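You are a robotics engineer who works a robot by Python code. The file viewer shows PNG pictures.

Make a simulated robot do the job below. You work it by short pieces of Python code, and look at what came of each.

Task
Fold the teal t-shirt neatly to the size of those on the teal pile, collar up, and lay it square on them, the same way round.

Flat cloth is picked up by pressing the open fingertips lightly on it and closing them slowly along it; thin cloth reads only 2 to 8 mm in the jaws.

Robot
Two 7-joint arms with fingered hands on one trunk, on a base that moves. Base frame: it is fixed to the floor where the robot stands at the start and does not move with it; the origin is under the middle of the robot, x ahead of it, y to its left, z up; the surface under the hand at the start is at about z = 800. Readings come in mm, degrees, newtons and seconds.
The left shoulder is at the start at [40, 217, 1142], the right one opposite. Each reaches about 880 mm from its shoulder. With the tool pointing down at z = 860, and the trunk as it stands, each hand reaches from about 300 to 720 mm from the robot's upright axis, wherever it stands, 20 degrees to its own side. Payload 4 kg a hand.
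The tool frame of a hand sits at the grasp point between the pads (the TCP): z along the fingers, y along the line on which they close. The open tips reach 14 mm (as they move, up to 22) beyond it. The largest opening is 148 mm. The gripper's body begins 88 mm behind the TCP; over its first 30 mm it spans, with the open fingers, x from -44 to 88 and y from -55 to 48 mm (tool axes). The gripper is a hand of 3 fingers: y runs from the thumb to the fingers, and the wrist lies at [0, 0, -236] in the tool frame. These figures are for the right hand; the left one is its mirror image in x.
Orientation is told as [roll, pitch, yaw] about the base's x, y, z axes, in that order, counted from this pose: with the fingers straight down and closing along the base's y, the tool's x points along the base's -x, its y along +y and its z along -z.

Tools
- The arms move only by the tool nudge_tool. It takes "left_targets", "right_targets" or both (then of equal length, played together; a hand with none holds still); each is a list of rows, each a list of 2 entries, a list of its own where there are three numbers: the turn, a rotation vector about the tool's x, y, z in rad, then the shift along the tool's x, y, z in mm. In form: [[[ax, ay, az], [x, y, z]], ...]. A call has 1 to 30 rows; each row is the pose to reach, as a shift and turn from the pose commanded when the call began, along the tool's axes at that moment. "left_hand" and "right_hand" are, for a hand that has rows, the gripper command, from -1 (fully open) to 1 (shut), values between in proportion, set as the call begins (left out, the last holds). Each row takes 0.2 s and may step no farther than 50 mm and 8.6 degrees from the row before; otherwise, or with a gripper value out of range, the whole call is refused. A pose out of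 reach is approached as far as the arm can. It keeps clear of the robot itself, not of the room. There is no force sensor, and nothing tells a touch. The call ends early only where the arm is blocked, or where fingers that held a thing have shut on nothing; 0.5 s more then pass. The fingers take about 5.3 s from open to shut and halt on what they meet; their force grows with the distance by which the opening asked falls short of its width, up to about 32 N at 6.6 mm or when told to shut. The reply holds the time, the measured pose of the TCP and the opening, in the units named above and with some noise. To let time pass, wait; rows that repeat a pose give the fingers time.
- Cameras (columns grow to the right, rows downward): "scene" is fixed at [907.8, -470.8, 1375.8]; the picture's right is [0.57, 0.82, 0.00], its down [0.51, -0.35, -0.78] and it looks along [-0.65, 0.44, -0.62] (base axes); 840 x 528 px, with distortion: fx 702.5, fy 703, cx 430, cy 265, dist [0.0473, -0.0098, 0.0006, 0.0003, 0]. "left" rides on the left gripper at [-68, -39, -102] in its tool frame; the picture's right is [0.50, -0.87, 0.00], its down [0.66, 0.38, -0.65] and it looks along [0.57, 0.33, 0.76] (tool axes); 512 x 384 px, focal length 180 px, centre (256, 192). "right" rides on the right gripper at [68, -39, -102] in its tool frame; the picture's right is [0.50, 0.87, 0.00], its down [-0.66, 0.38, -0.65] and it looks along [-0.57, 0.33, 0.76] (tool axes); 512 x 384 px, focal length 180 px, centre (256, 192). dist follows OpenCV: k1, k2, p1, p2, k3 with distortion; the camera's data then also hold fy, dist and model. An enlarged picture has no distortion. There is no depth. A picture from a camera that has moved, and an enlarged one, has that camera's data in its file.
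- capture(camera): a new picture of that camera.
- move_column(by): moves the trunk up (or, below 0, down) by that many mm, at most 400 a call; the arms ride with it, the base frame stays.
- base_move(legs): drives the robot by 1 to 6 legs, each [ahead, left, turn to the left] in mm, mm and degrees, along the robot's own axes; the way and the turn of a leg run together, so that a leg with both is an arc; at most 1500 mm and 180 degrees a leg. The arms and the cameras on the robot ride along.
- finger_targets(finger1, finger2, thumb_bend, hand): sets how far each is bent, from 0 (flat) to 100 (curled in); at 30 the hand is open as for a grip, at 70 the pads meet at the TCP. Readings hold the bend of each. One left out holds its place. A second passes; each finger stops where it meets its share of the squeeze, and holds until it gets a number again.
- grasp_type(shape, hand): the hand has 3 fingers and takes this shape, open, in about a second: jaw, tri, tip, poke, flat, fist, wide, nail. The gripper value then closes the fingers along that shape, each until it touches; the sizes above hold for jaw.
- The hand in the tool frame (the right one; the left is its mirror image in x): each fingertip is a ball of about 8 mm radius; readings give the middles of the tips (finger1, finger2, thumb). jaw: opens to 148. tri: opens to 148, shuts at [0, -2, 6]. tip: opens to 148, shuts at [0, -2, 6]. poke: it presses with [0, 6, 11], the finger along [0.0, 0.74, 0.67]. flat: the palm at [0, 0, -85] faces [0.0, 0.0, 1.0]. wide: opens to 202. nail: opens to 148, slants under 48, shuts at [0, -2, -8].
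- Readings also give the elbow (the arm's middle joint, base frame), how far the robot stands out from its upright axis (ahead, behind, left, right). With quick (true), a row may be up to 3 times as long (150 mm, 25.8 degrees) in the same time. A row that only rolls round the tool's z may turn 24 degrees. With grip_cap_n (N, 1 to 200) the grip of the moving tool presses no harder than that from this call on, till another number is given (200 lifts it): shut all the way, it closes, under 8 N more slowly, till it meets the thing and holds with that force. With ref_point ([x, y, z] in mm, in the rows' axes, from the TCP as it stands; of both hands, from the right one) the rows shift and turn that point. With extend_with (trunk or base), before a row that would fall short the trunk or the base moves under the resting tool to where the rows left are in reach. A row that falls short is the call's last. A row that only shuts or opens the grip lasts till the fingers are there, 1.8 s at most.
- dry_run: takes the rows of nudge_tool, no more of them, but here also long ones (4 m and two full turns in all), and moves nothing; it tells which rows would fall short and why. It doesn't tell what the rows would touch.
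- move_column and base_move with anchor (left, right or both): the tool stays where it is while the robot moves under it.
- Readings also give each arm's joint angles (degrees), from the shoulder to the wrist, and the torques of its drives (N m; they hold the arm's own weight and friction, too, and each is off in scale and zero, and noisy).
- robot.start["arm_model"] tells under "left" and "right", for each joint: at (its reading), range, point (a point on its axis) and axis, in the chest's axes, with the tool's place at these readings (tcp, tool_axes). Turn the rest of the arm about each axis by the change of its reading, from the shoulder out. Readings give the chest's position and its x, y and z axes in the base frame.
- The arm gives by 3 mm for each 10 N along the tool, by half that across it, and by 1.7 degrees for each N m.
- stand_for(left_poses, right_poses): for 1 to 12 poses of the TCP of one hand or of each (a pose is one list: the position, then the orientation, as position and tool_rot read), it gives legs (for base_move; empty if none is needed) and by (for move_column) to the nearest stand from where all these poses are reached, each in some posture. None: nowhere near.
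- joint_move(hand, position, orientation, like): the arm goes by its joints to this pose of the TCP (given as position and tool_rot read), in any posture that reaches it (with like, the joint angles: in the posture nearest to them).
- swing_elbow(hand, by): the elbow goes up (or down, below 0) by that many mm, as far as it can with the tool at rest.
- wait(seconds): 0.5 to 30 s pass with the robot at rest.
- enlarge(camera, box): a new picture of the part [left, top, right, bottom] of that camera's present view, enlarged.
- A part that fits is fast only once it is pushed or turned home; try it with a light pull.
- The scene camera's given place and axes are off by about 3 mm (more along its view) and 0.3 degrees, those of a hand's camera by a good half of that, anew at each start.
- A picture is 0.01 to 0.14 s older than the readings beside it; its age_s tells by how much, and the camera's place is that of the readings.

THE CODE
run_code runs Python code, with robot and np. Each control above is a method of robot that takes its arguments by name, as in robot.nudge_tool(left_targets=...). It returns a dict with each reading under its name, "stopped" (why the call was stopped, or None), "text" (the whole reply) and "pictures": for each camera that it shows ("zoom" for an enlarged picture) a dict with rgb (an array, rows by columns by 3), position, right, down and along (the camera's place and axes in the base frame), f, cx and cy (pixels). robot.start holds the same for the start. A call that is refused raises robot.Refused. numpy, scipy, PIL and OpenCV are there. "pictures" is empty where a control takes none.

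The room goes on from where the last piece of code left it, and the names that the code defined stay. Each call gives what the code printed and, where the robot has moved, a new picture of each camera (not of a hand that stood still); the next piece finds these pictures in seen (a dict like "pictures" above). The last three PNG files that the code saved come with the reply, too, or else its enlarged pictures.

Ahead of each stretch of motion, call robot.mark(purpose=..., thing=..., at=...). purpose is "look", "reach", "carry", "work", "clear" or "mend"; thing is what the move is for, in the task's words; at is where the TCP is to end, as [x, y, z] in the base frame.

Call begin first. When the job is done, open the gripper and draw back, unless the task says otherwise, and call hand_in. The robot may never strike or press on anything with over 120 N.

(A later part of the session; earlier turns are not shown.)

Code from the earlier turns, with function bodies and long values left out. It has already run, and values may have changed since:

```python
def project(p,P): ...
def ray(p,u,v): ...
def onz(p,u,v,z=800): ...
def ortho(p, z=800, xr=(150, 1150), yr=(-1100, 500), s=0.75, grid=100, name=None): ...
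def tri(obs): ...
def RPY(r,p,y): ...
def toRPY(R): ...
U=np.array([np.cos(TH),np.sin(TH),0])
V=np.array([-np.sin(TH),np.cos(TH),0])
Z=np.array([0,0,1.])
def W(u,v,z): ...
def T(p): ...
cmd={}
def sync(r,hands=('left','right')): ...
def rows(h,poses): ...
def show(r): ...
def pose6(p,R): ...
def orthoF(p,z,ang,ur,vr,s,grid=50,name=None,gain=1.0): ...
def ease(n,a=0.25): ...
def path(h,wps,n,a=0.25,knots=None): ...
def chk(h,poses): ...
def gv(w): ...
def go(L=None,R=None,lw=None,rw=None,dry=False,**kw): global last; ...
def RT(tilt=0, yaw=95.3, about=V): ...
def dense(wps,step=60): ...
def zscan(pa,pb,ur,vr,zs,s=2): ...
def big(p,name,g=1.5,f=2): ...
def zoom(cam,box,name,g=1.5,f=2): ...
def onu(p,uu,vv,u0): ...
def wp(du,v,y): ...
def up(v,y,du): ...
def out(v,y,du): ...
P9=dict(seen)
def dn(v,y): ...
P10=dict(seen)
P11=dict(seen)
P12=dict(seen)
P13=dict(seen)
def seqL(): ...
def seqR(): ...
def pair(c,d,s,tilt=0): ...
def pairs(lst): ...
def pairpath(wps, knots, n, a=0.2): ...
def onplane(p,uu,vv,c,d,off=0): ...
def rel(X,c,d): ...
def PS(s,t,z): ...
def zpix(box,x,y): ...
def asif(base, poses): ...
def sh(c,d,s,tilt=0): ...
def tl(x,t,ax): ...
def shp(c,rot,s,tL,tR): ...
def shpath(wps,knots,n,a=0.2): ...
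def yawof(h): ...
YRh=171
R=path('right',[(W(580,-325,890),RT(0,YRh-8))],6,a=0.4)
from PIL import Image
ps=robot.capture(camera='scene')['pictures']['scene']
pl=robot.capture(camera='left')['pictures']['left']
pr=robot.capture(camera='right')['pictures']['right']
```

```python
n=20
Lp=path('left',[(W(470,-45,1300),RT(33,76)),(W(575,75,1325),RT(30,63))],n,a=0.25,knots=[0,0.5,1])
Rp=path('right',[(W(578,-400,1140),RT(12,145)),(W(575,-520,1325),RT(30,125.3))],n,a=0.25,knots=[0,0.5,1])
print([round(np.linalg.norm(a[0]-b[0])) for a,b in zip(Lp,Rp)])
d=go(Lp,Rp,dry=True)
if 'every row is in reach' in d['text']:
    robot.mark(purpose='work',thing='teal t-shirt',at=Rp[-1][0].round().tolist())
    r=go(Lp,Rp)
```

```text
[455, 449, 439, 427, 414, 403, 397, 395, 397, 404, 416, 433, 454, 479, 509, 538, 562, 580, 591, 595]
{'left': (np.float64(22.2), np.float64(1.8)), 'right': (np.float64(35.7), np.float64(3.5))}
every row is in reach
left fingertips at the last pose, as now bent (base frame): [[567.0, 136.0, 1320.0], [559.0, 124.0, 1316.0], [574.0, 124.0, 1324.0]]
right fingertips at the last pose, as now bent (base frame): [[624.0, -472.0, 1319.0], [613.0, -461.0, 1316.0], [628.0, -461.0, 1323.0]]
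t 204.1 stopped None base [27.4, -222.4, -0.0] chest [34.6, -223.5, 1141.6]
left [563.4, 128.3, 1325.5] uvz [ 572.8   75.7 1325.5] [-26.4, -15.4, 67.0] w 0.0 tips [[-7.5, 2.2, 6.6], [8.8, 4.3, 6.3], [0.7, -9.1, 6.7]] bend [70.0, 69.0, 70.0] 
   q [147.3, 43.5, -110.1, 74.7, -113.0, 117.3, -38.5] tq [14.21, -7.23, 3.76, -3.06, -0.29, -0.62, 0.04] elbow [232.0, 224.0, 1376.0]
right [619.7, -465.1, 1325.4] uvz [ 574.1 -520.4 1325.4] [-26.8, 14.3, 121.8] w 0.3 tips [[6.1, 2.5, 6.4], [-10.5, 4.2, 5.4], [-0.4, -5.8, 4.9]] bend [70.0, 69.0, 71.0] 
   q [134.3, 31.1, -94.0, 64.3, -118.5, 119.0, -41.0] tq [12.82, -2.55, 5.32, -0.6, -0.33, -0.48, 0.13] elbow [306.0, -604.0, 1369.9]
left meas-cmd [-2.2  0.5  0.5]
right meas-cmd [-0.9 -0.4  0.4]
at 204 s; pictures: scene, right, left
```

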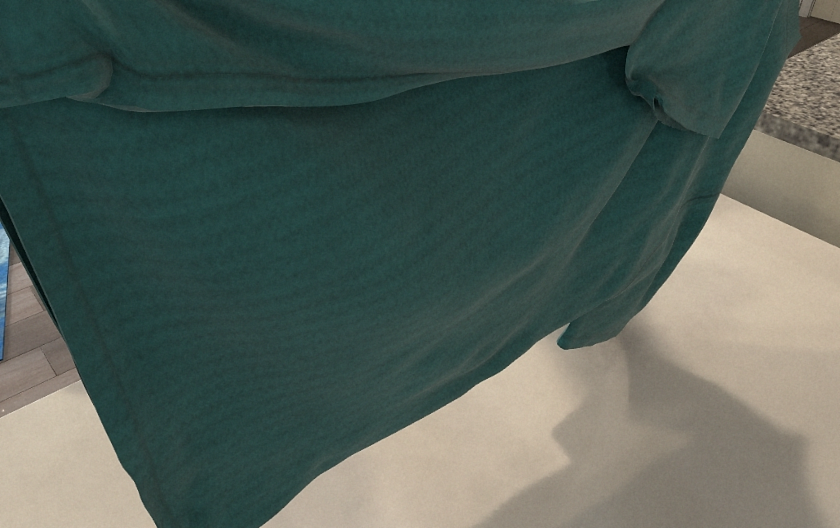

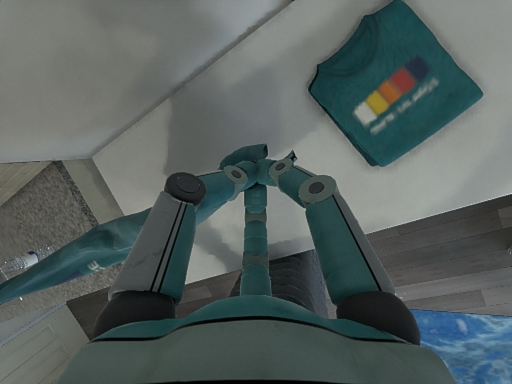

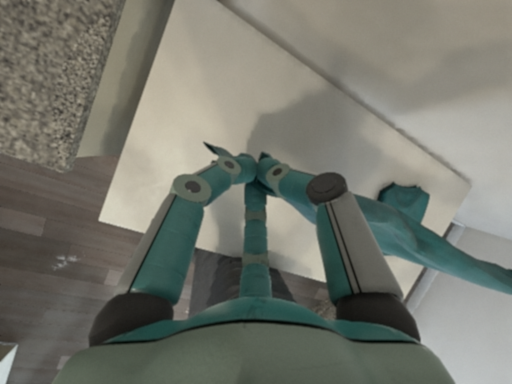

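```python
ps=robot.capture(camera='scene')['pictures']['scene']
pl=robot.capture(camera='left')['pictures']['left']
pr=robot.capture(camera='right')['pictures']['right']
import cv2
def vplane(p,u0,vr,zr,s,name,gain=1.5):
    vs=np.arange(vr[0],vr[1],1/s); zs=np.arange(zr[1],zr[0],-1/s)
    VV,ZZ=np.meshgrid(vs,zs); P=u0*U+VV[...,None]*V+ZZ[...,None]*Z
    px=project(p,P.reshape(-1,3)).reshape(VV.shape+(2,)).astype('f4')
    im=cv2.remap(np.clip(p['rgb']*gain,0,255).astype('u1'),px[...,0],px[...,1],cv2.INTER_CUBIC)
    for v in range(int(np.ceil(vr[0]/50)*50),vr[1],50):
        x=int((v-vr[0])*s); cv2.line(im,(x,0),(x,im.shape[0]),(255,255,0),1); cv2.putText(im,str(v),(x+2,12),0,0.4,(255,255,255),1)
    for z in range(int(np.ceil(zr[0]/50)*50),zr[1],50):
        y=int((zr[1]-z)*s); cv2.line(im,(0,y),(im.shape[1],y),(255,255,0),1); cv2.putText(im,str(z),(2,y-2),0,0.4,(255,255,255),1)
    Image.fromarray(im).save(name)
vplane(ps,578,(-620,220),(780,1360),1.4,'v.png')
big(pl,'l.png',1.3,2); big(pr,'r.png',1.5,2)
```

```text
Traceback (most recent call last):
  File "code83", line 16, in <module>
    vplane(ps,578,(-620,220),(780,1360),1.4,'v.png')
    ~~~~~~^^^^^^^^^^^^^^^^^^^^^^^^^^^^^^^^^^^^^^^^^^
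  File "code83", line 9, in vplane
    px=project(p,P.reshape(-1,3)).reshape(VV.shape+(2,)).astype('f4')
       ^^^^^^^^^^^^^^^^^^^^^^^^^^^^^^^^^^
AttributeError: 'tuple' object has no attribute 'reshape'
at 206 s; pictures: none, as the robot has not moved
```

```python
def vplane(p,u0,vr,zr,s,name,gain=1.5):
    vs=np.arange(vr[0],vr[1],1/s); zs=np.arange(zr[1],zr[0],-1/s)
    VV,ZZ=np.meshgrid(vs,zs); P=u0*U+VV[...,None]*V+ZZ[...,None]*Z
    px=np.asarray(project(p,P.reshape(-1,3))[0]).reshape(VV.shape+(2,)).astype('f4')
    im=cv2.remap(np.clip(p['rgb']*gain,0,255).astype('u1'),px[...,0],px[...,1],cv2.INTER_CUBIC)
    for v in range(int(np.ceil(vr[0]/50)*50),vr[1],50):
        x=int((v-vr[0])*s); cv2.line(im,(x,0),(x,im.shape[0]),(255,255,0),1); cv2.putText(im,str(v),(x+2,12),0,0.4,(255,255,255),1)
    for z in range(int(np.ceil(zr[0]/50)*50),zr[1],50):
        y=int((zr[1]-z)*s); cv2.line(im,(0,y),(im.shape[1],y),(255,255,0),1); cv2.putText(im,str(z),(2,y-2),0,0.4,(255,255,255),1)
    Image.fromarray(im).save(name)
vplane(ps,578,(-620,220),(780,1360),1.4,'v.png')
big(pl,'l.png',1.3,2); big(pr,'r.png',1.5,2)
```

```text
at 206 s; pictures: v.png, l.png, r.png
```

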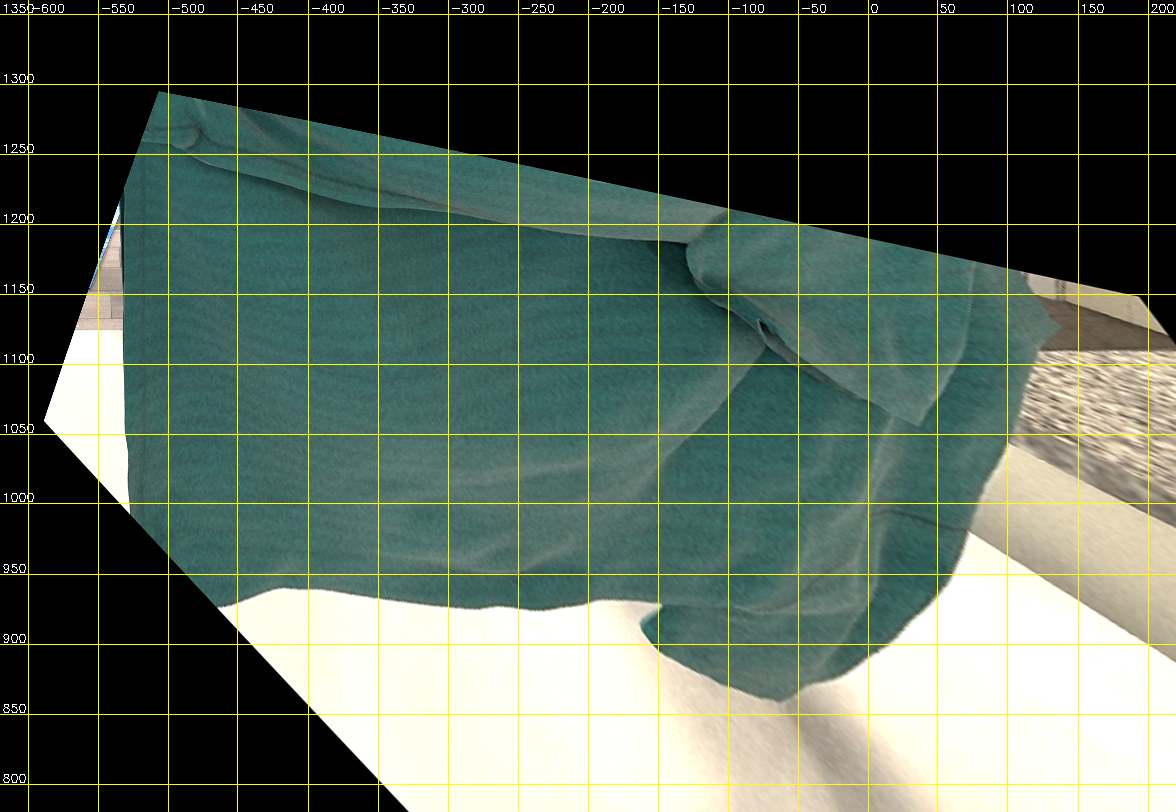

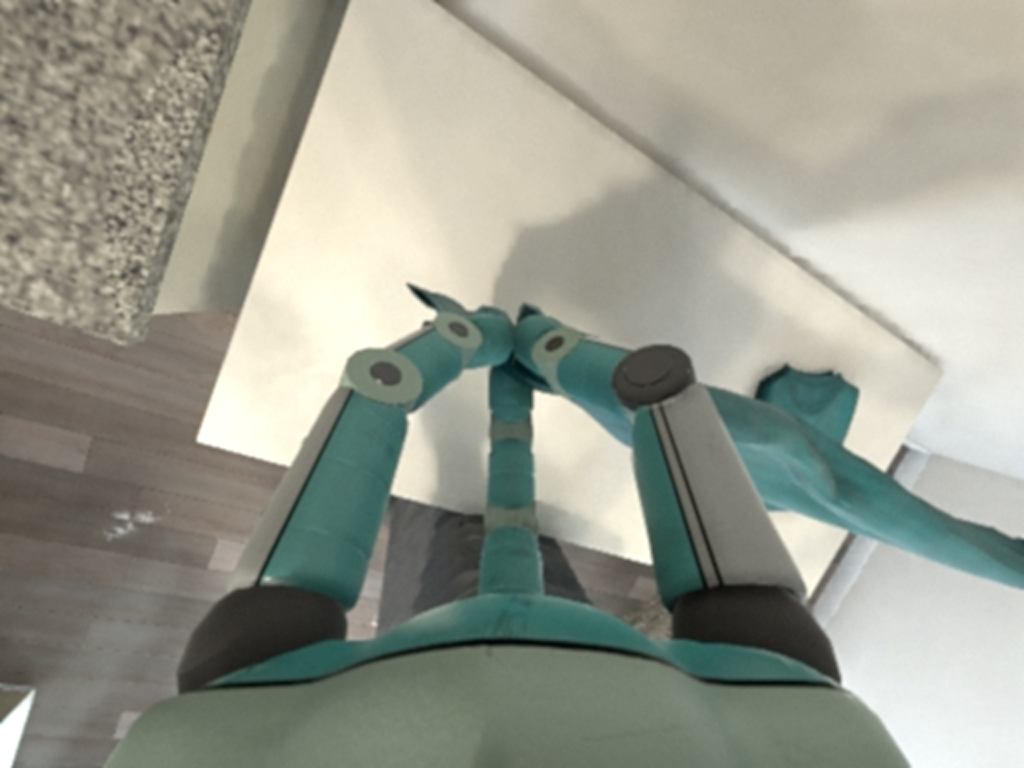

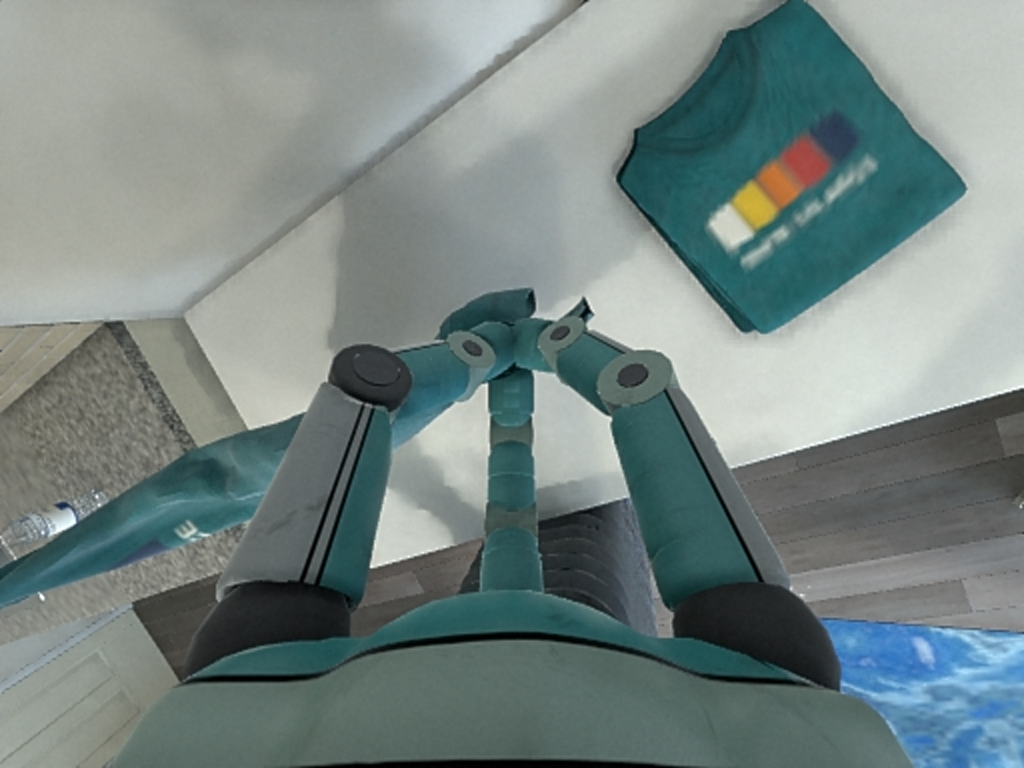

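```python
z1=zoom('scene',[0,0,260,170],'z1.png',2.0,1)
z2=zoom('scene',[560,0,840,380],'z2.png',2.0,1)
z3=zoom('right',[180,110,340,230],'z3.png',2.2,2)
```

```text
at 206 s; pictures: z1.png, z2.png, z3.png
```

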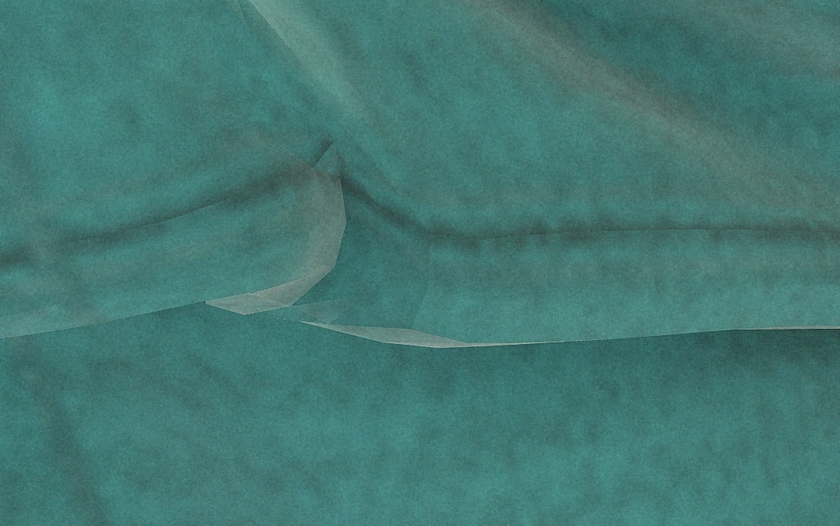

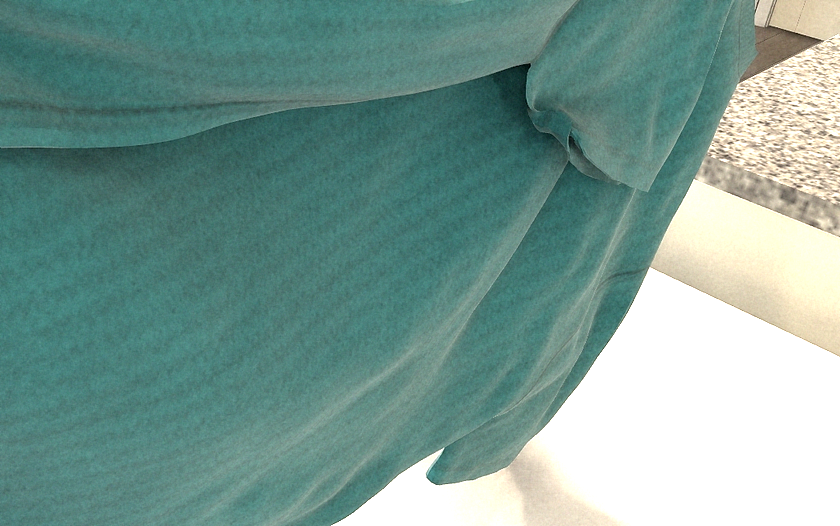

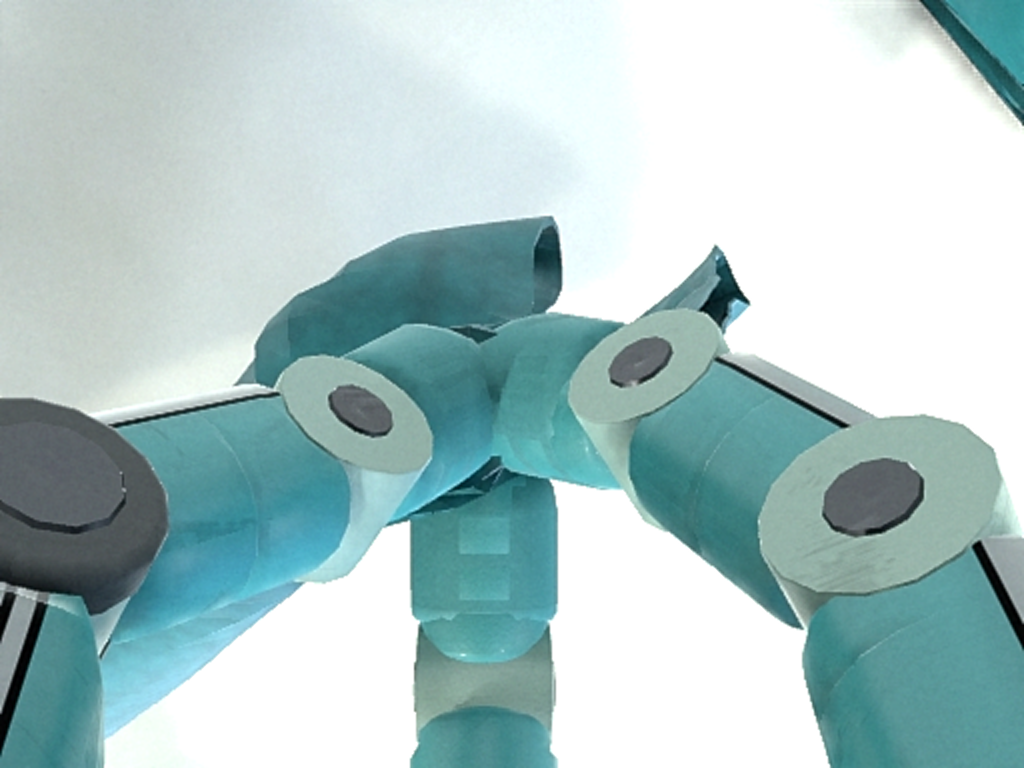

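```python
Lp=path('left',[(W(575,86,1325),RT(30,63))],3,a=0.3)
Rp=path('right',[(W(575,-531,1325),RT(30,125.3))],3,a=0.3)
robot.mark(purpose='work',thing='teal t-shirt',at=Rp[-1][0].round().tolist())
r=go(Lp,Rp)
ps=robot.capture(camera='scene')['pictures']['scene']
vplane(ps,578,(-620,220),(780,1360),1.4,'v.png')
```

```text
t 207.3 stopped None base [27.4, -222.4, -0.0] chest [34.5, -223.4, 1141.6]
left [562.3, 139.1, 1325.4] uvz [ 572.7   86.6 1325.4] [-26.4, -15.5, 67.0] w 0.0 tips [[-7.5, 2.2, 6.6], [8.8, 4.3, 6.3], [0.7, -9.1, 6.7]] bend [70.0, 69.0, 70.0] 
   q [147.6, 44.3, -110.7, 74.1, -113.2, 117.4, -40.0] tq [14.06, -6.73, 3.95, -2.42, -0.27, -0.54, -0.03] elbow [229.0, 228.0, 1374.0]
right [620.4, -476.2, 1325.6] uvz [ 573.8 -531.5 1325.6] [-26.8, 14.3, 121.7] w 0.3 tips [[6.1, 2.5, 6.4], [-10.5, 4.2, 5.4], [-0.4, -5.8, 4.9]] bend [70.0, 69.0, 71.0] 
   q [134.5, 32.0, -94.5, 63.7, -118.4, 119.0, -42.5] tq [12.75, -3.71, 5.29, -0.72, -0.44, -0.41, 0.07] elbow [304.0, -609.0, 1369.0]
left meas-cmd [-2.3  0.4  0.4]
right meas-cmd [-1.2 -0.6  0.6]
at 208 s; pictures: scene, right, left, v.png
```

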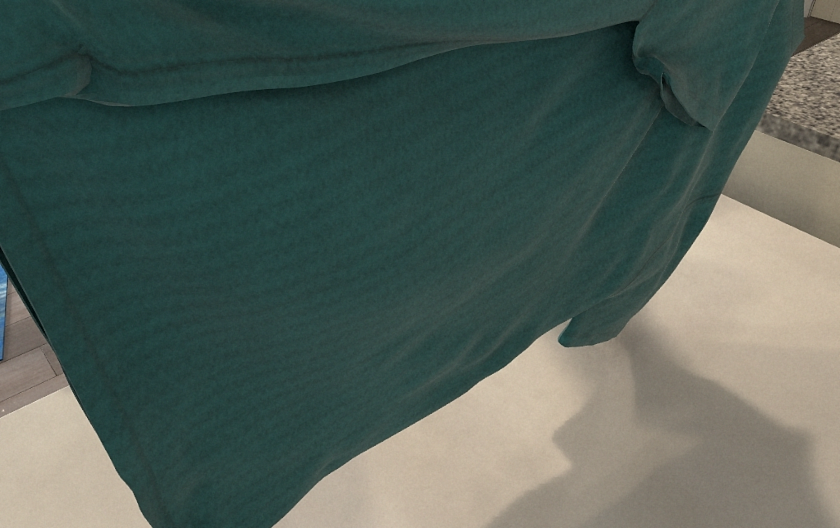

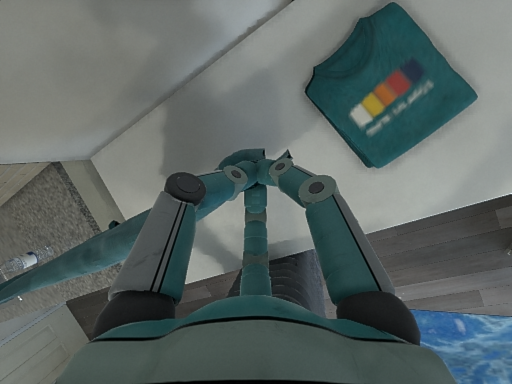

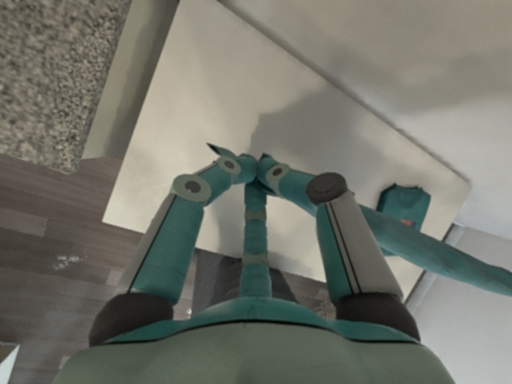

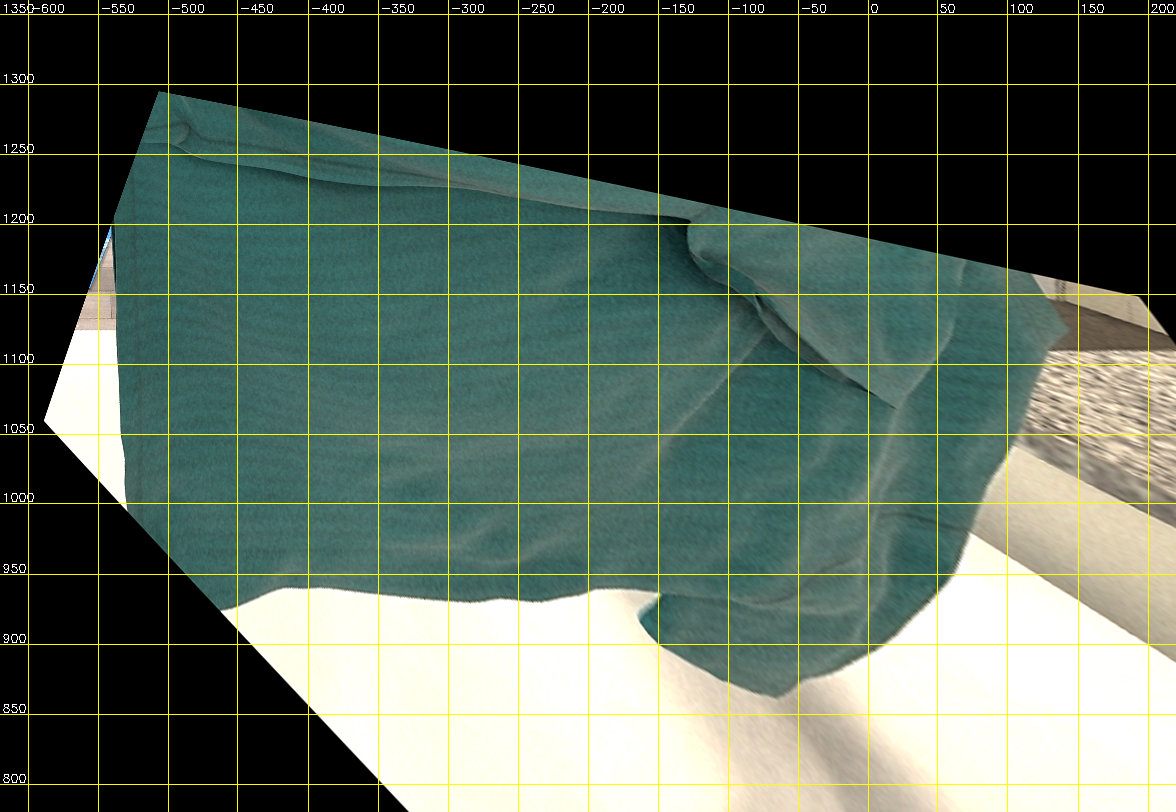

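```python
import os,glob,time
for k,v in list(globals().items()):
    if isinstance(v,dict) and 'rgb' in v: print(k,v['rgb'].shape,np.round(T(v['position'])), v.get('age_s'))
    elif isinstance(v,dict) and any(isinstance(x,dict) and 'rgb' in x for x in v.values()): print('D',k,{a:np.round(T(b['position'])).tolist() for a,b in v.items() if isinstance(b,dict) and 'rgb' in b})
print(sorted([(round(time.time()-os.path.getmtime(f)),f) for f in glob.glob('*.png')]))
```

```text
D seen {'scene': [860.0, -553.0, 1376.0], 'right': [580.0, -571.0, 1448.0], 'left': [580.0, 124.0, 1449.0]}
v (384, 512, 3) [ 543.  -45. 1182.] 0.032
z1 (526, 840, 3) [ 860. -553. 1376.] 0.035
z2 (526, 840, 3) [ 860. -553. 1376.] 0.035
z3 (384, 512, 3) [ 580. -560. 1448.] 0.032
za (526, 840, 3) [ 860. -553. 1376.] 0.05
zb (526, 840, 3) [ 860. -553. 1376.] 0.05
zc (384, 512, 3) [ 253. -349. 1172.] 0.047
D P {'scene': [860.0, -553.0, 1376.0], 'right': [253.0, -349.0, 1172.0], 'left': [543.0, -45.0, 1182.0]}
D P1 {'scene': [860.0, -553.0, 1376.0], 'right': [261.0, -577.0, 1172.0], 'left': [552.0, -274.0, 1182.0]}
ze (384, 512, 3) [ 261. -577. 1172.] 0.021
zf (384, 512, 3) [ 261. -577. 1172.] 0.021
zg (384, 512, 3) [ 261. -577. 1172.] 0.021
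D P2 {'scene': [860.0, -553.0, 1376.0], 'right': [495.0, -587.0, 960.0], 'left': [495.0, 132.0, 958.0]}
D P3 {'scene': [860.0, -553.0, 1376.0], 'right': [642.0, -568.0, 1177.0], 'left': [640.0, 106.0, 1179.0]}
D P4 {'scene': [860.0, -553.0, 1376.0], 'right': [478.0, -571.0, 1019.0], 'left': [478.0, 110.0, 1020.0]}
D P5 {'scene': [860.0, -553.0, 1376.0], 'right': [376.0, -572.0, 923.0], 'left': [377.0, 110.0, 924.0]}
D P6 {'scene': [860.0, -553.0, 1376.0], 'right': [620.0, -589.0, 982.0], 'left': [621.0, 128.0, 984.0]}
zl (384, 512, 3) [ 639. -169.  989.] 0.027
zs (526, 840, 3) [ 860. -553. 1376.] 0.044
zr (384, 512, 3) [ 662. -308.  983.] 0.051
D P7 {'scene': [860.0, -553.0, 1376.0], 'right': [403.0, -570.0, 1135.0], 'left': [409.0, 121.0, 1136.0]}
sc (528, 840, 3) [ 860. -553. 1376.] 0.026
D P8 {'scene': [860.0, -553.0, 1376.0], 'right': [367.0, -574.0, 1150.0], 'left': [373.0, 125.0, 1152.0]}
D P9 {'scene': [860.0, -553.0, 1376.0], 'right': [586.0, -576.0, 1448.0], 'left': [585.0, 127.0, 1449.0]}
zp (384, 512, 3) [ 586. -576. 1448.] 0.036
D P10 {'scene': [860.0, -553.0, 1376.0], 'right': [371.0, -577.0, 1149.0], 'left': [370.0, 127.0, 1149.0]}
D P11 {'scene': [860.0, -553.0, 1376.0], 'right': [632.0, -577.0, 895.0], 'left': [676.0, 122.0, 903.0]}
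D P12 {'scene': [860.0, -553.0, 1376.0], 'right': [646.0, -577.0, 925.0], 'left': [712.0, 119.0, 950.0]}
D P13 {'scene': [860.0, -553.0, 1376.0], 'right': [373.0, -577.0, 1131.0], 'left': [400.0, 125.0, 1165.0]}
D P14 {'scene': [860.0, -553.0, 1376.0], 'right': [644.0, -157.0, 988.0], 'left': [327.0, -158.0, 988.0]}
D P15 {'scene': [860.0, -553.0, 1376.0], 'right': [591.0, -390.0, 1358.0], 'left': [529.0, -91.0, 1359.0]}
D P16 {'scene': [860.0, -553.0, 1376.0], 'right': [627.0, -158.0, 1198.0], 'left': [324.0, -150.0, 1198.0]}
D P17 {'scene': [860.0, -553.0, 1376.0], 'right': [644.0, -446.0, 960.0], 'left': [343.0, -409.0, 961.0]}
D P18 {'scene': [860.0, -553.0, 1376.0], 'right': [324.0, -289.0, 988.0], 'left': [639.0, -169.0, 989.0]}
D P19 {'scene': [860.0, -553.0, 1376.0], 'right': [411.0, -459.0, 1599.0], 'left': [528.0, -177.0, 1564.0]}
D P20 {'scene': [860.0, -553.0, 1376.0], 'right': [251.0, -451.0, 1454.0], 'left': [389.0, -181.0, 1437.0]}
D P21 {'scene': [860.0, -553.0, 1376.0], 'right': [662.0, -308.0, 983.0], 'left': [364.0, -63.0, 1364.0]}
ps (528, 840, 3) [ 860. -553. 1376.] 0.055
pl (384, 512, 3) [ 580.  113. 1449.] 0.05
pr (384, 512, 3) [ 580. -560. 1448.] 0.032
[(59, 'v.png'), (89, 'z3.png'), (90, 'z2.png'), (92, 'z1.png'), (128, 'l.png'), (128, 'r.png'), (231, 's.png'), (270, 'b.png'), (272, 'a.png'), (391, 'c.png'), (4190, 'o_left.png'), (4190, 'o_right.png'), (4190, 'o_scene.png')]
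at 208 s; pictures: none, as the robot has not moved
```

```python
vplane(P9['scene'],583,(-620,220),(780,1360),1.4,'v9.png')
im=np.vstack([np.hstack([P10['scene']['rgb'],P11['scene']['rgb']]),np.hstack([P12['scene']['rgb'],P13['scene']['rgb']])])
Image.fromarray(np.clip(im*1.3,0,255).astype('u1')).save('a.png')
im=np.vstack([np.hstack([P9['left']['rgb'],P9['right']['rgb']]),np.hstack([seen['left']['rgb'],seen['right']['rgb']])])
Image.fromarray(np.clip(im*1.3,0,255).astype('u1')).resize((1536,1152)).save('b.png')
```

```text
at 208 s; pictures: v9.png, a.png, b.png
```

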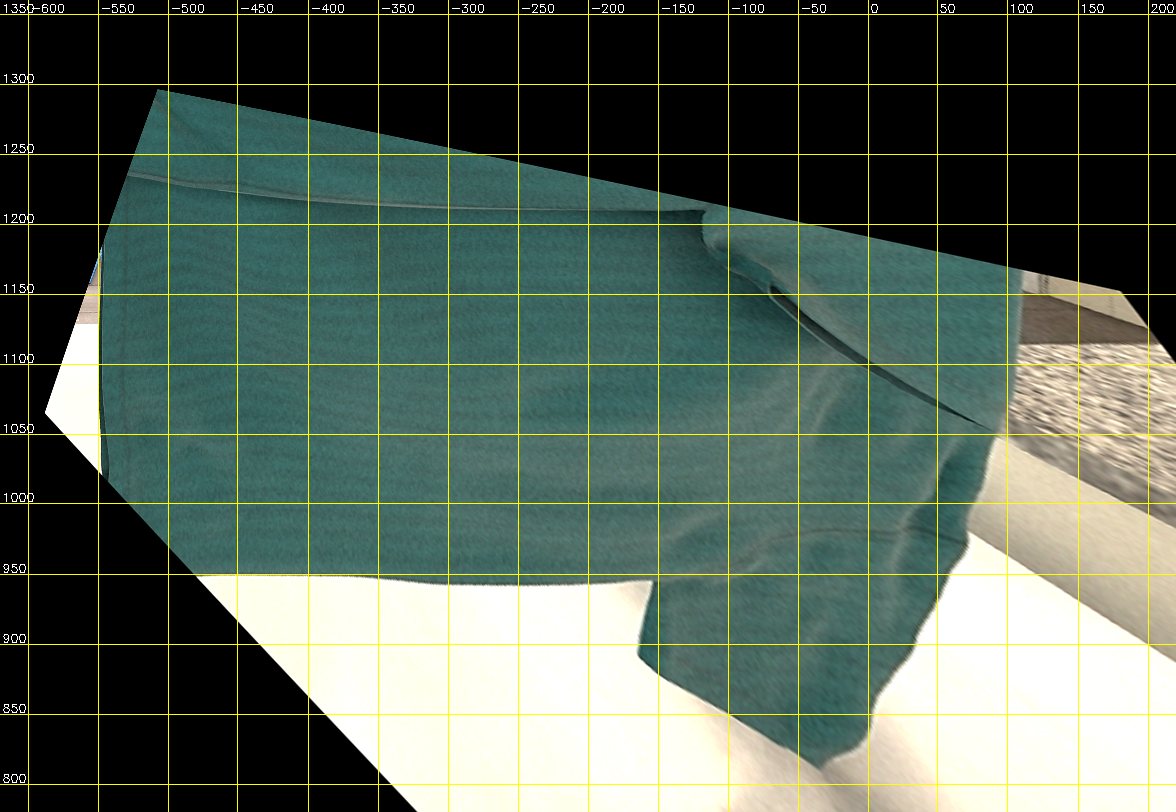

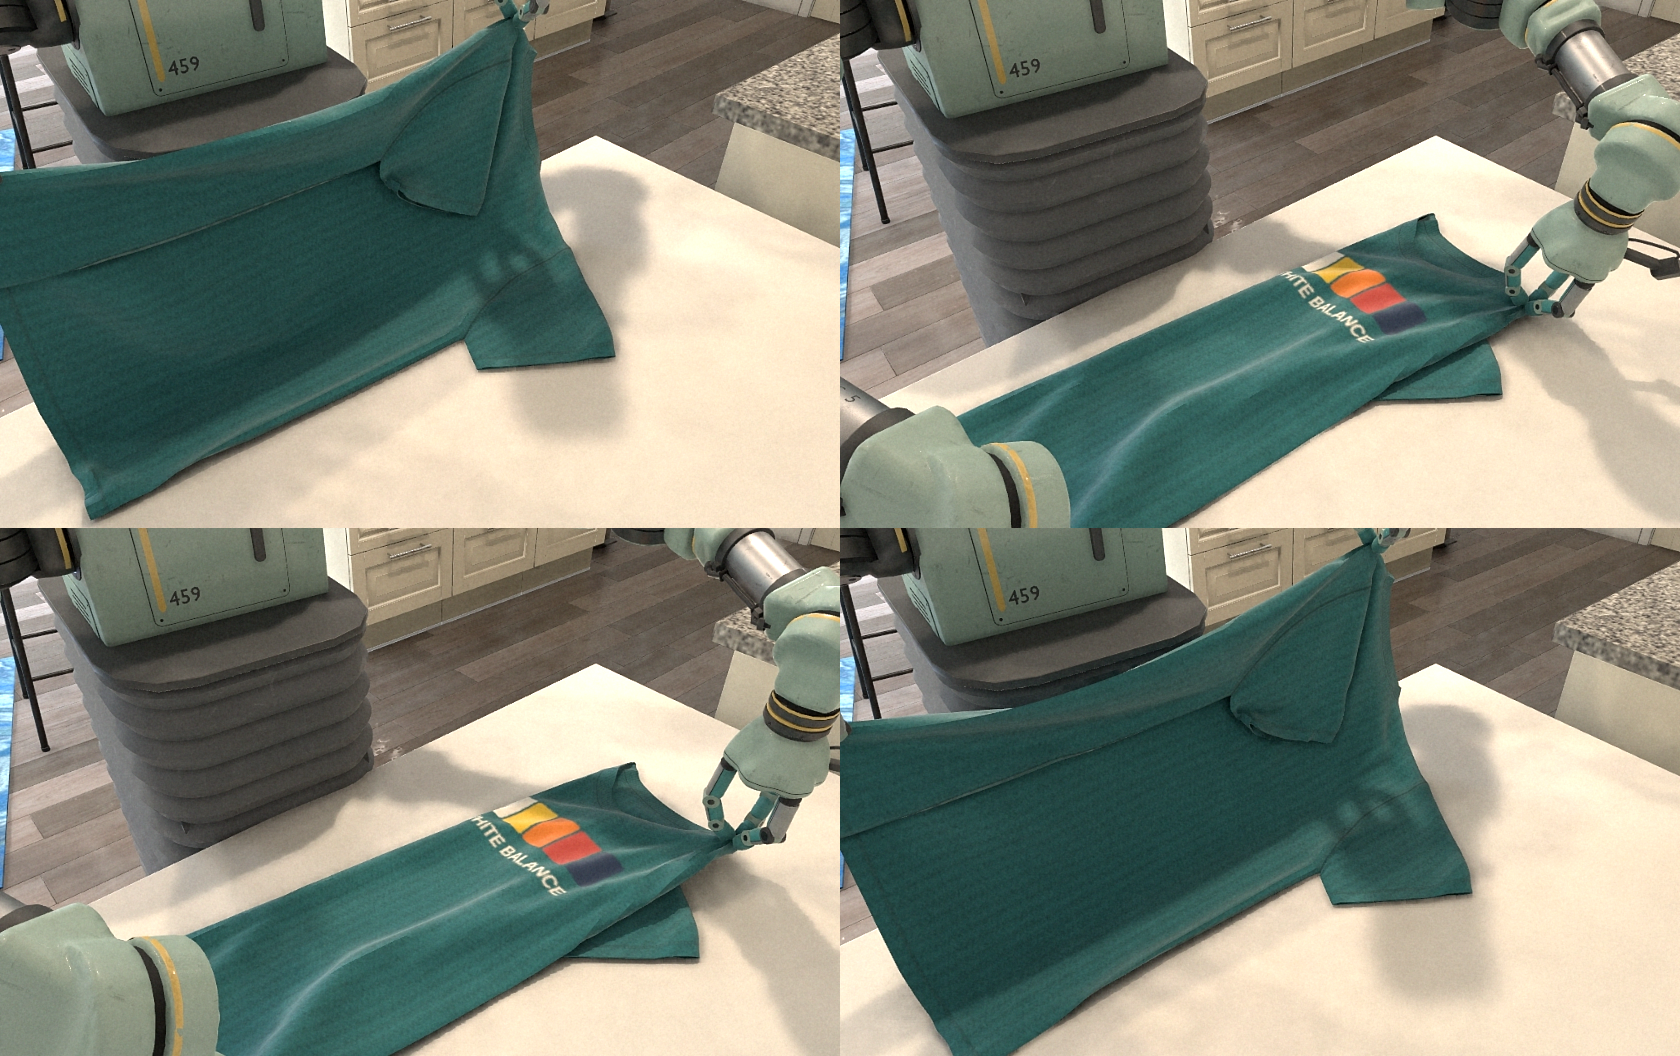

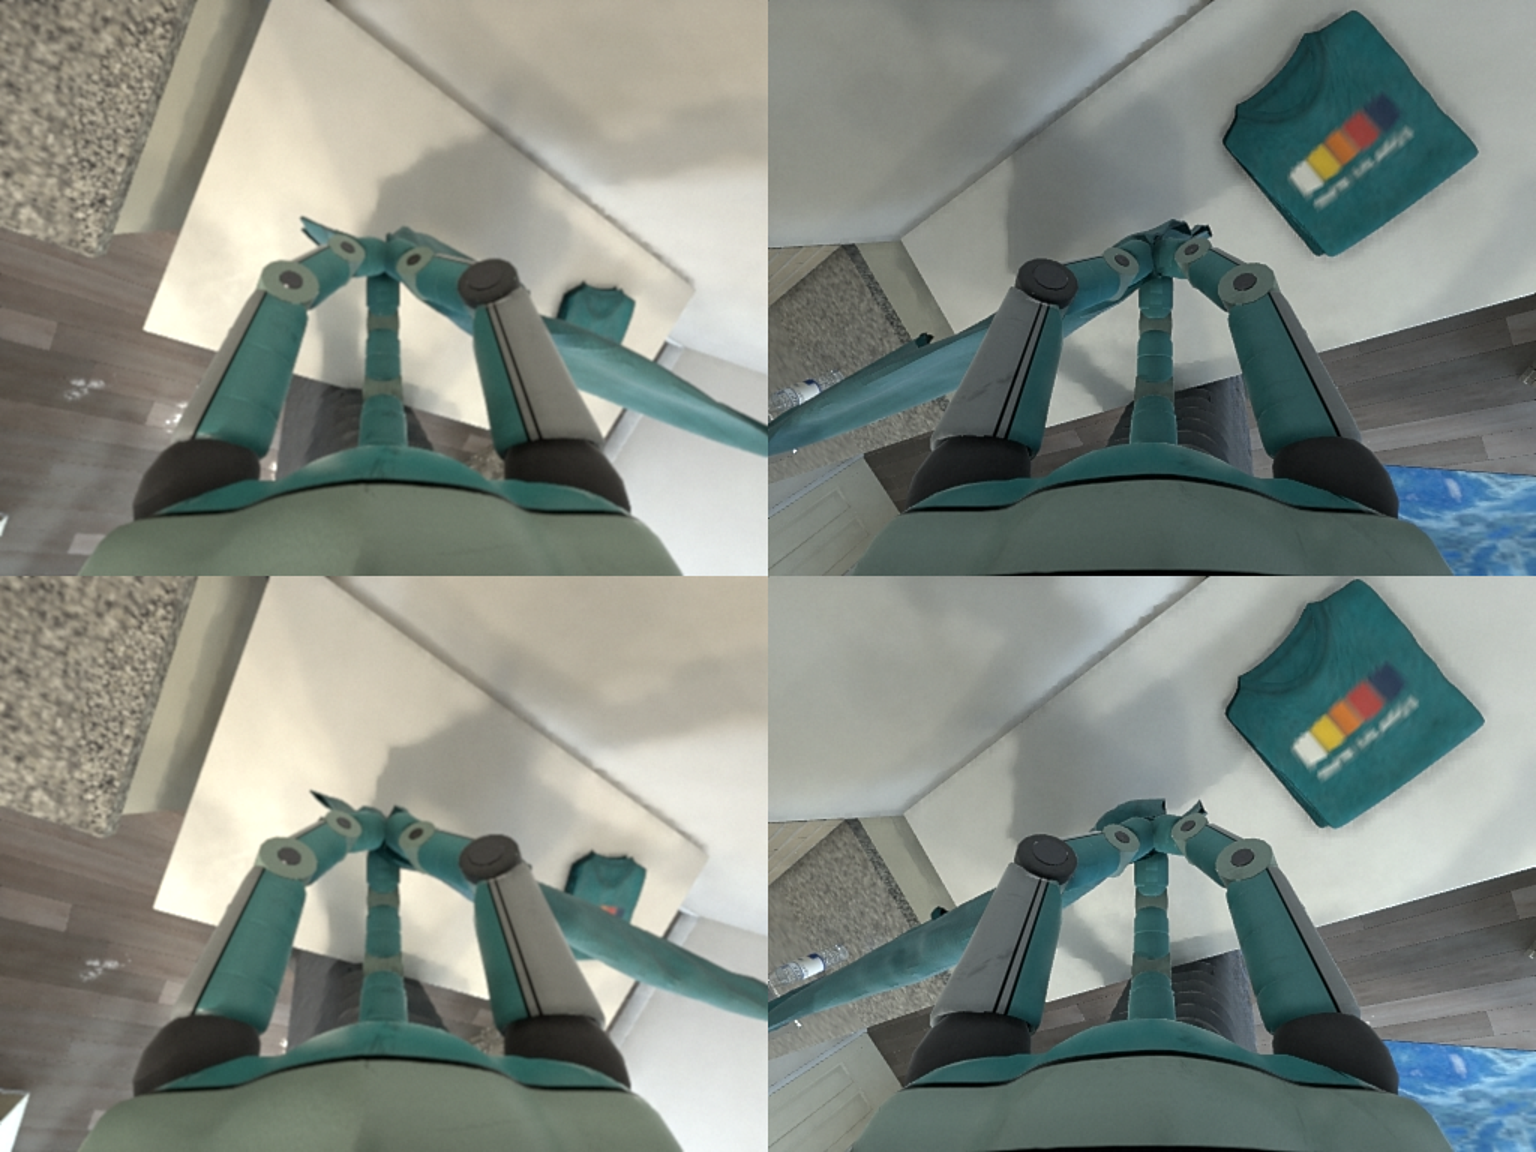

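```python
for P_ in [(578,-65,862),(540,-10,800),(520,0,830),(578,-160,915),(540,-110,860)]:
    print(P_,project(seen['left'],W(*P_))[0].round(),project(seen['right'],W(*P_))[0].round())
z1=zoom('scene',[500,200,760,380],'z1.png',2.0,1)
z2=zoom('left',[190,120,350,240],'z2.png',1.6,2)
z3=zoom('right',[60,150,260,300],'z3.png',2.2,2)
```

```text
(578, -65, 862) [263. 173.] [184. 206.]
(540, -10, 800) [241. 175.] [188. 213.]
(520, 0, 830) [238. 180.] [184. 221.]
(578, -160, 915) [293. 187.] [194. 201.]
(540, -110, 860) [270. 188.] [197. 210.]
at 208 s; pictures: z1.png, z2.png, z3.png
```

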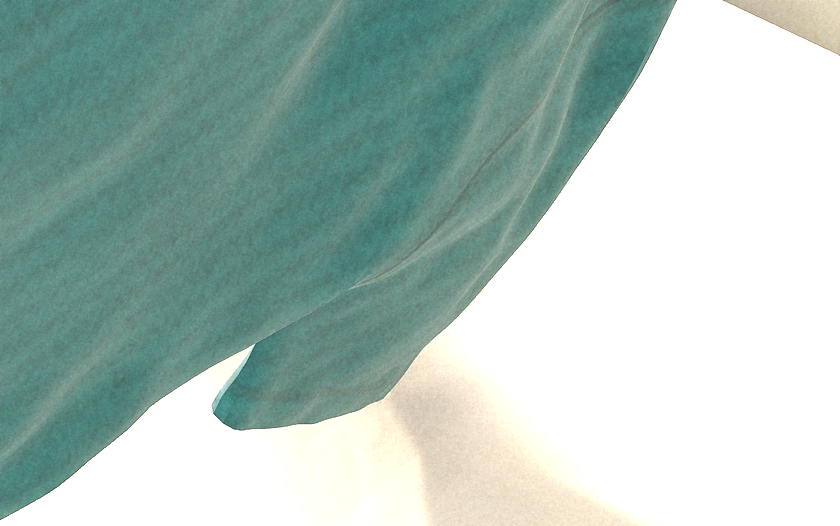

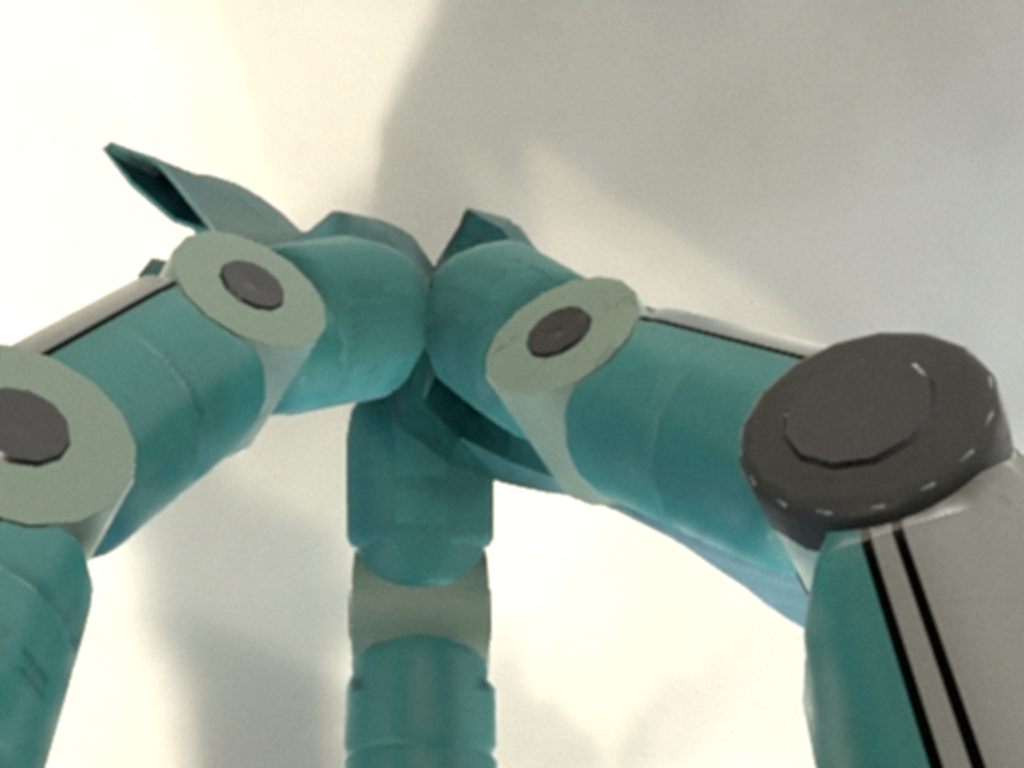

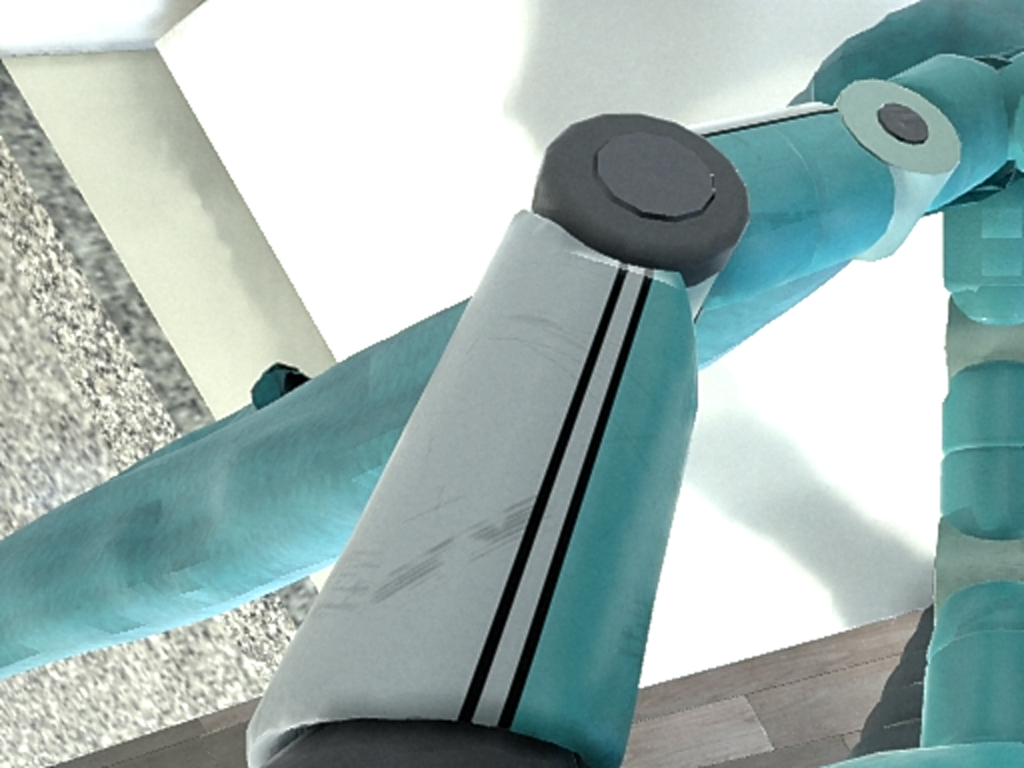

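```python
Lp=path('left',[(W(590,86,1345),RT(33,63)),(W(618,86,1350),RT(36,63))],6,a=0.3)
Rp=path('right',[(W(590,-531,1340),RT(33,125.3)),(W(612,-531,1342),RT(36,125.3))],6,a=0.3)
d=go(Lp,Rp,dry=True)
if 'every row is in reach' in d['text']:
    robot.mark(purpose='work',thing='teal t-shirt',at=Rp[-1][0].round().tolist())
    r=go(Lp,Rp)
    ps=robot.capture(camera='scene')['pictures']['scene']
    vplane(ps,619,(-620,220),(780,1360),1.4,'v.png')
```

```text
{'left': (np.float64(11.7), np.float64(1.5)), 'right': (np.float64(9.6), np.float64(1.5))}
every row is in reach
left fingertips at the last pose, as now bent (base frame): [[609.0, 151.0, 1346.0], [602.0, 138.0, 1341.0], [615.0, 139.0, 1350.0]]
right fingertips at the last pose, as now bent (base frame): [[662.0, -479.0, 1337.0], [652.0, -467.0, 1333.0], [664.0, -469.0, 1341.0]]
t 209.7 stopped None base [27.4, -222.4, -0.0] chest [34.9, -223.5, 1141.6]
left [604.8, 142.6, 1351.1] uvz [ 615.4   86.1 1351.1] [-31.8, -18.2, 68.3] w 0.0 tips [[-7.5, 2.2, 6.6], [8.8, 4.3, 6.3], [0.7, -9.1, 6.7]] bend [70.0, 69.0, 70.0] 
   q [144.7, 40.6, -108.5, 65.2, -113.9, 111.4, -41.8] tq [14.41, -6.57, 4.0, -2.19, -0.32, -0.73, 0.08] elbow [249.0, 209.0, 1378.0]
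right [657.1, -472.9, 1342.7] uvz [ 610.6 -531.6 1342.7] [-32.3, 16.9, 120.4] w 0.3 tips [[5.2, 2.5, 6.5], [-8.5, 5.1, 5.0], [-0.4, -5.8, 4.9]] bend [70.0, 69.0, 71.0] 
   q [132.7, 29.1, -92.4, 57.5, -119.4, 112.5, -42.6] tq [12.27, -3.05, 5.42, -0.62, -0.35, -0.64, 0.04] elbow [316.0, -592.0, 1368.0]
left meas-cmd [-2.6 -0.1  1.1]
right meas-cmd [-1.3 -0.7  0.7]
at 210 s; pictures: scene, right, left, v.png
```

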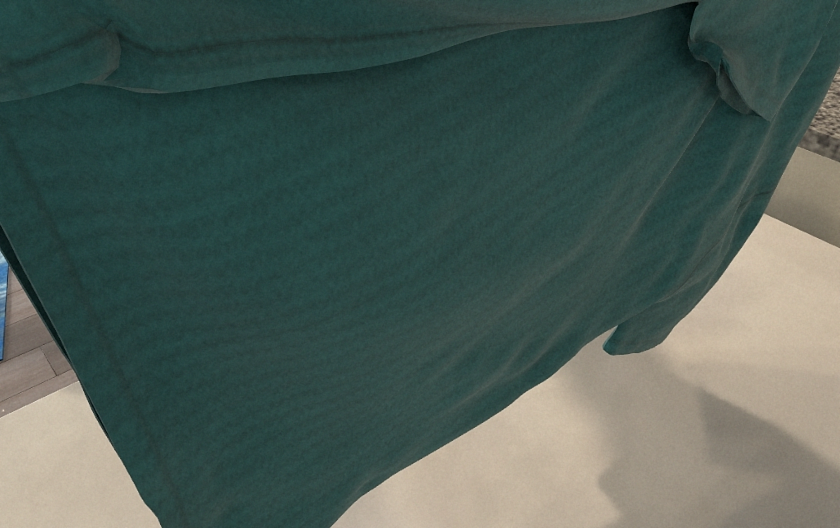

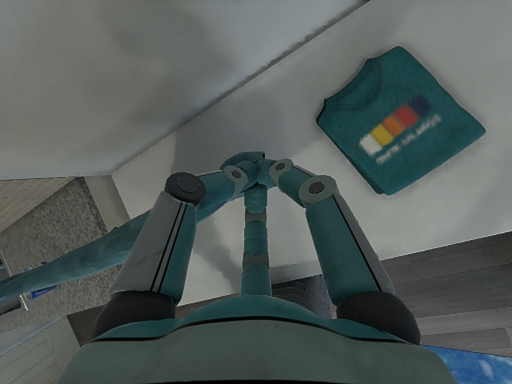

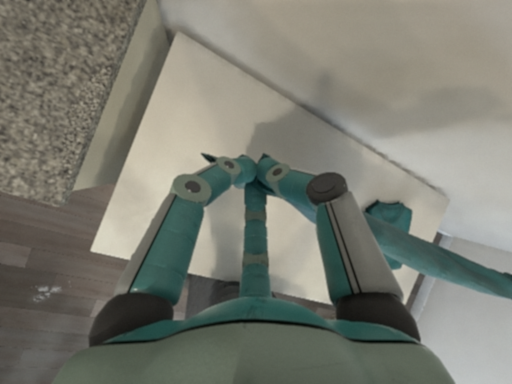

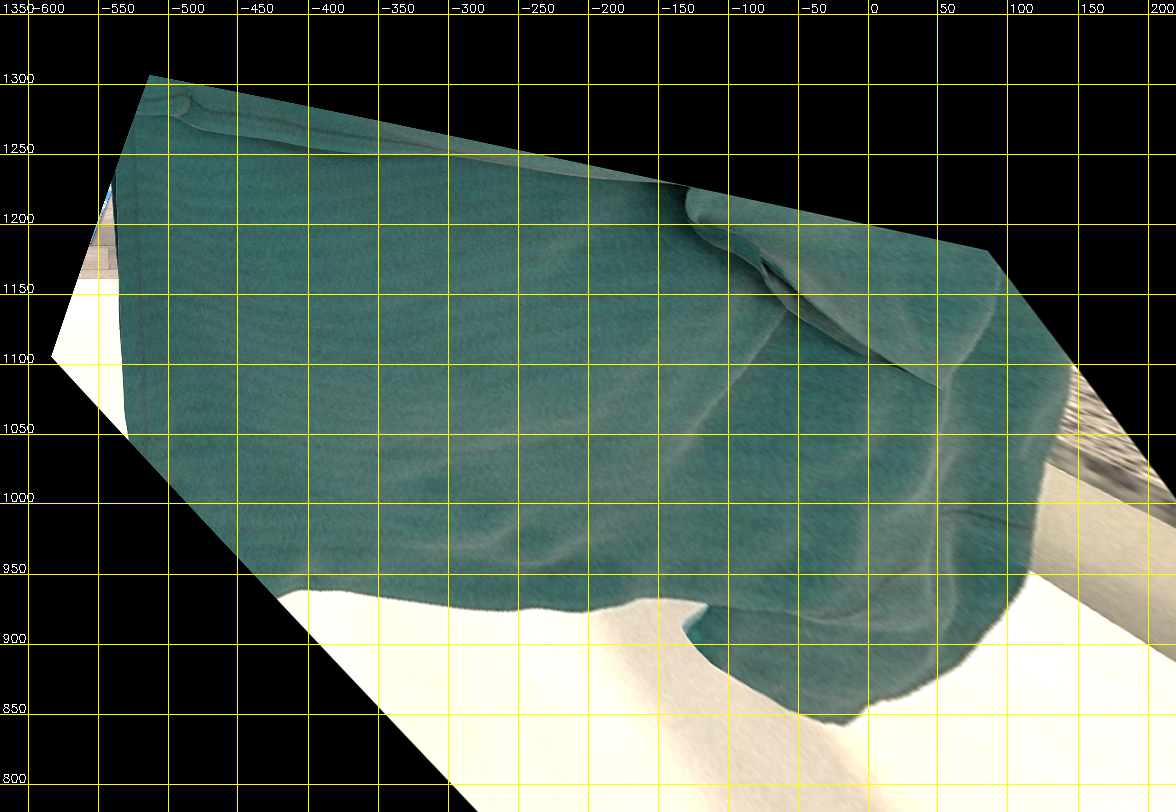

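```python
pA=ps
ps=robot.capture(camera='scene')['pictures']['scene']
vplane(ps,619,(-620,220),(780,1360),1.4,'v.png')
z1=zoom('scene',[540,180,840,400],'z1.png',2.0,1)
```

```text
at 215 s; pictures: v.png, z1.png
```

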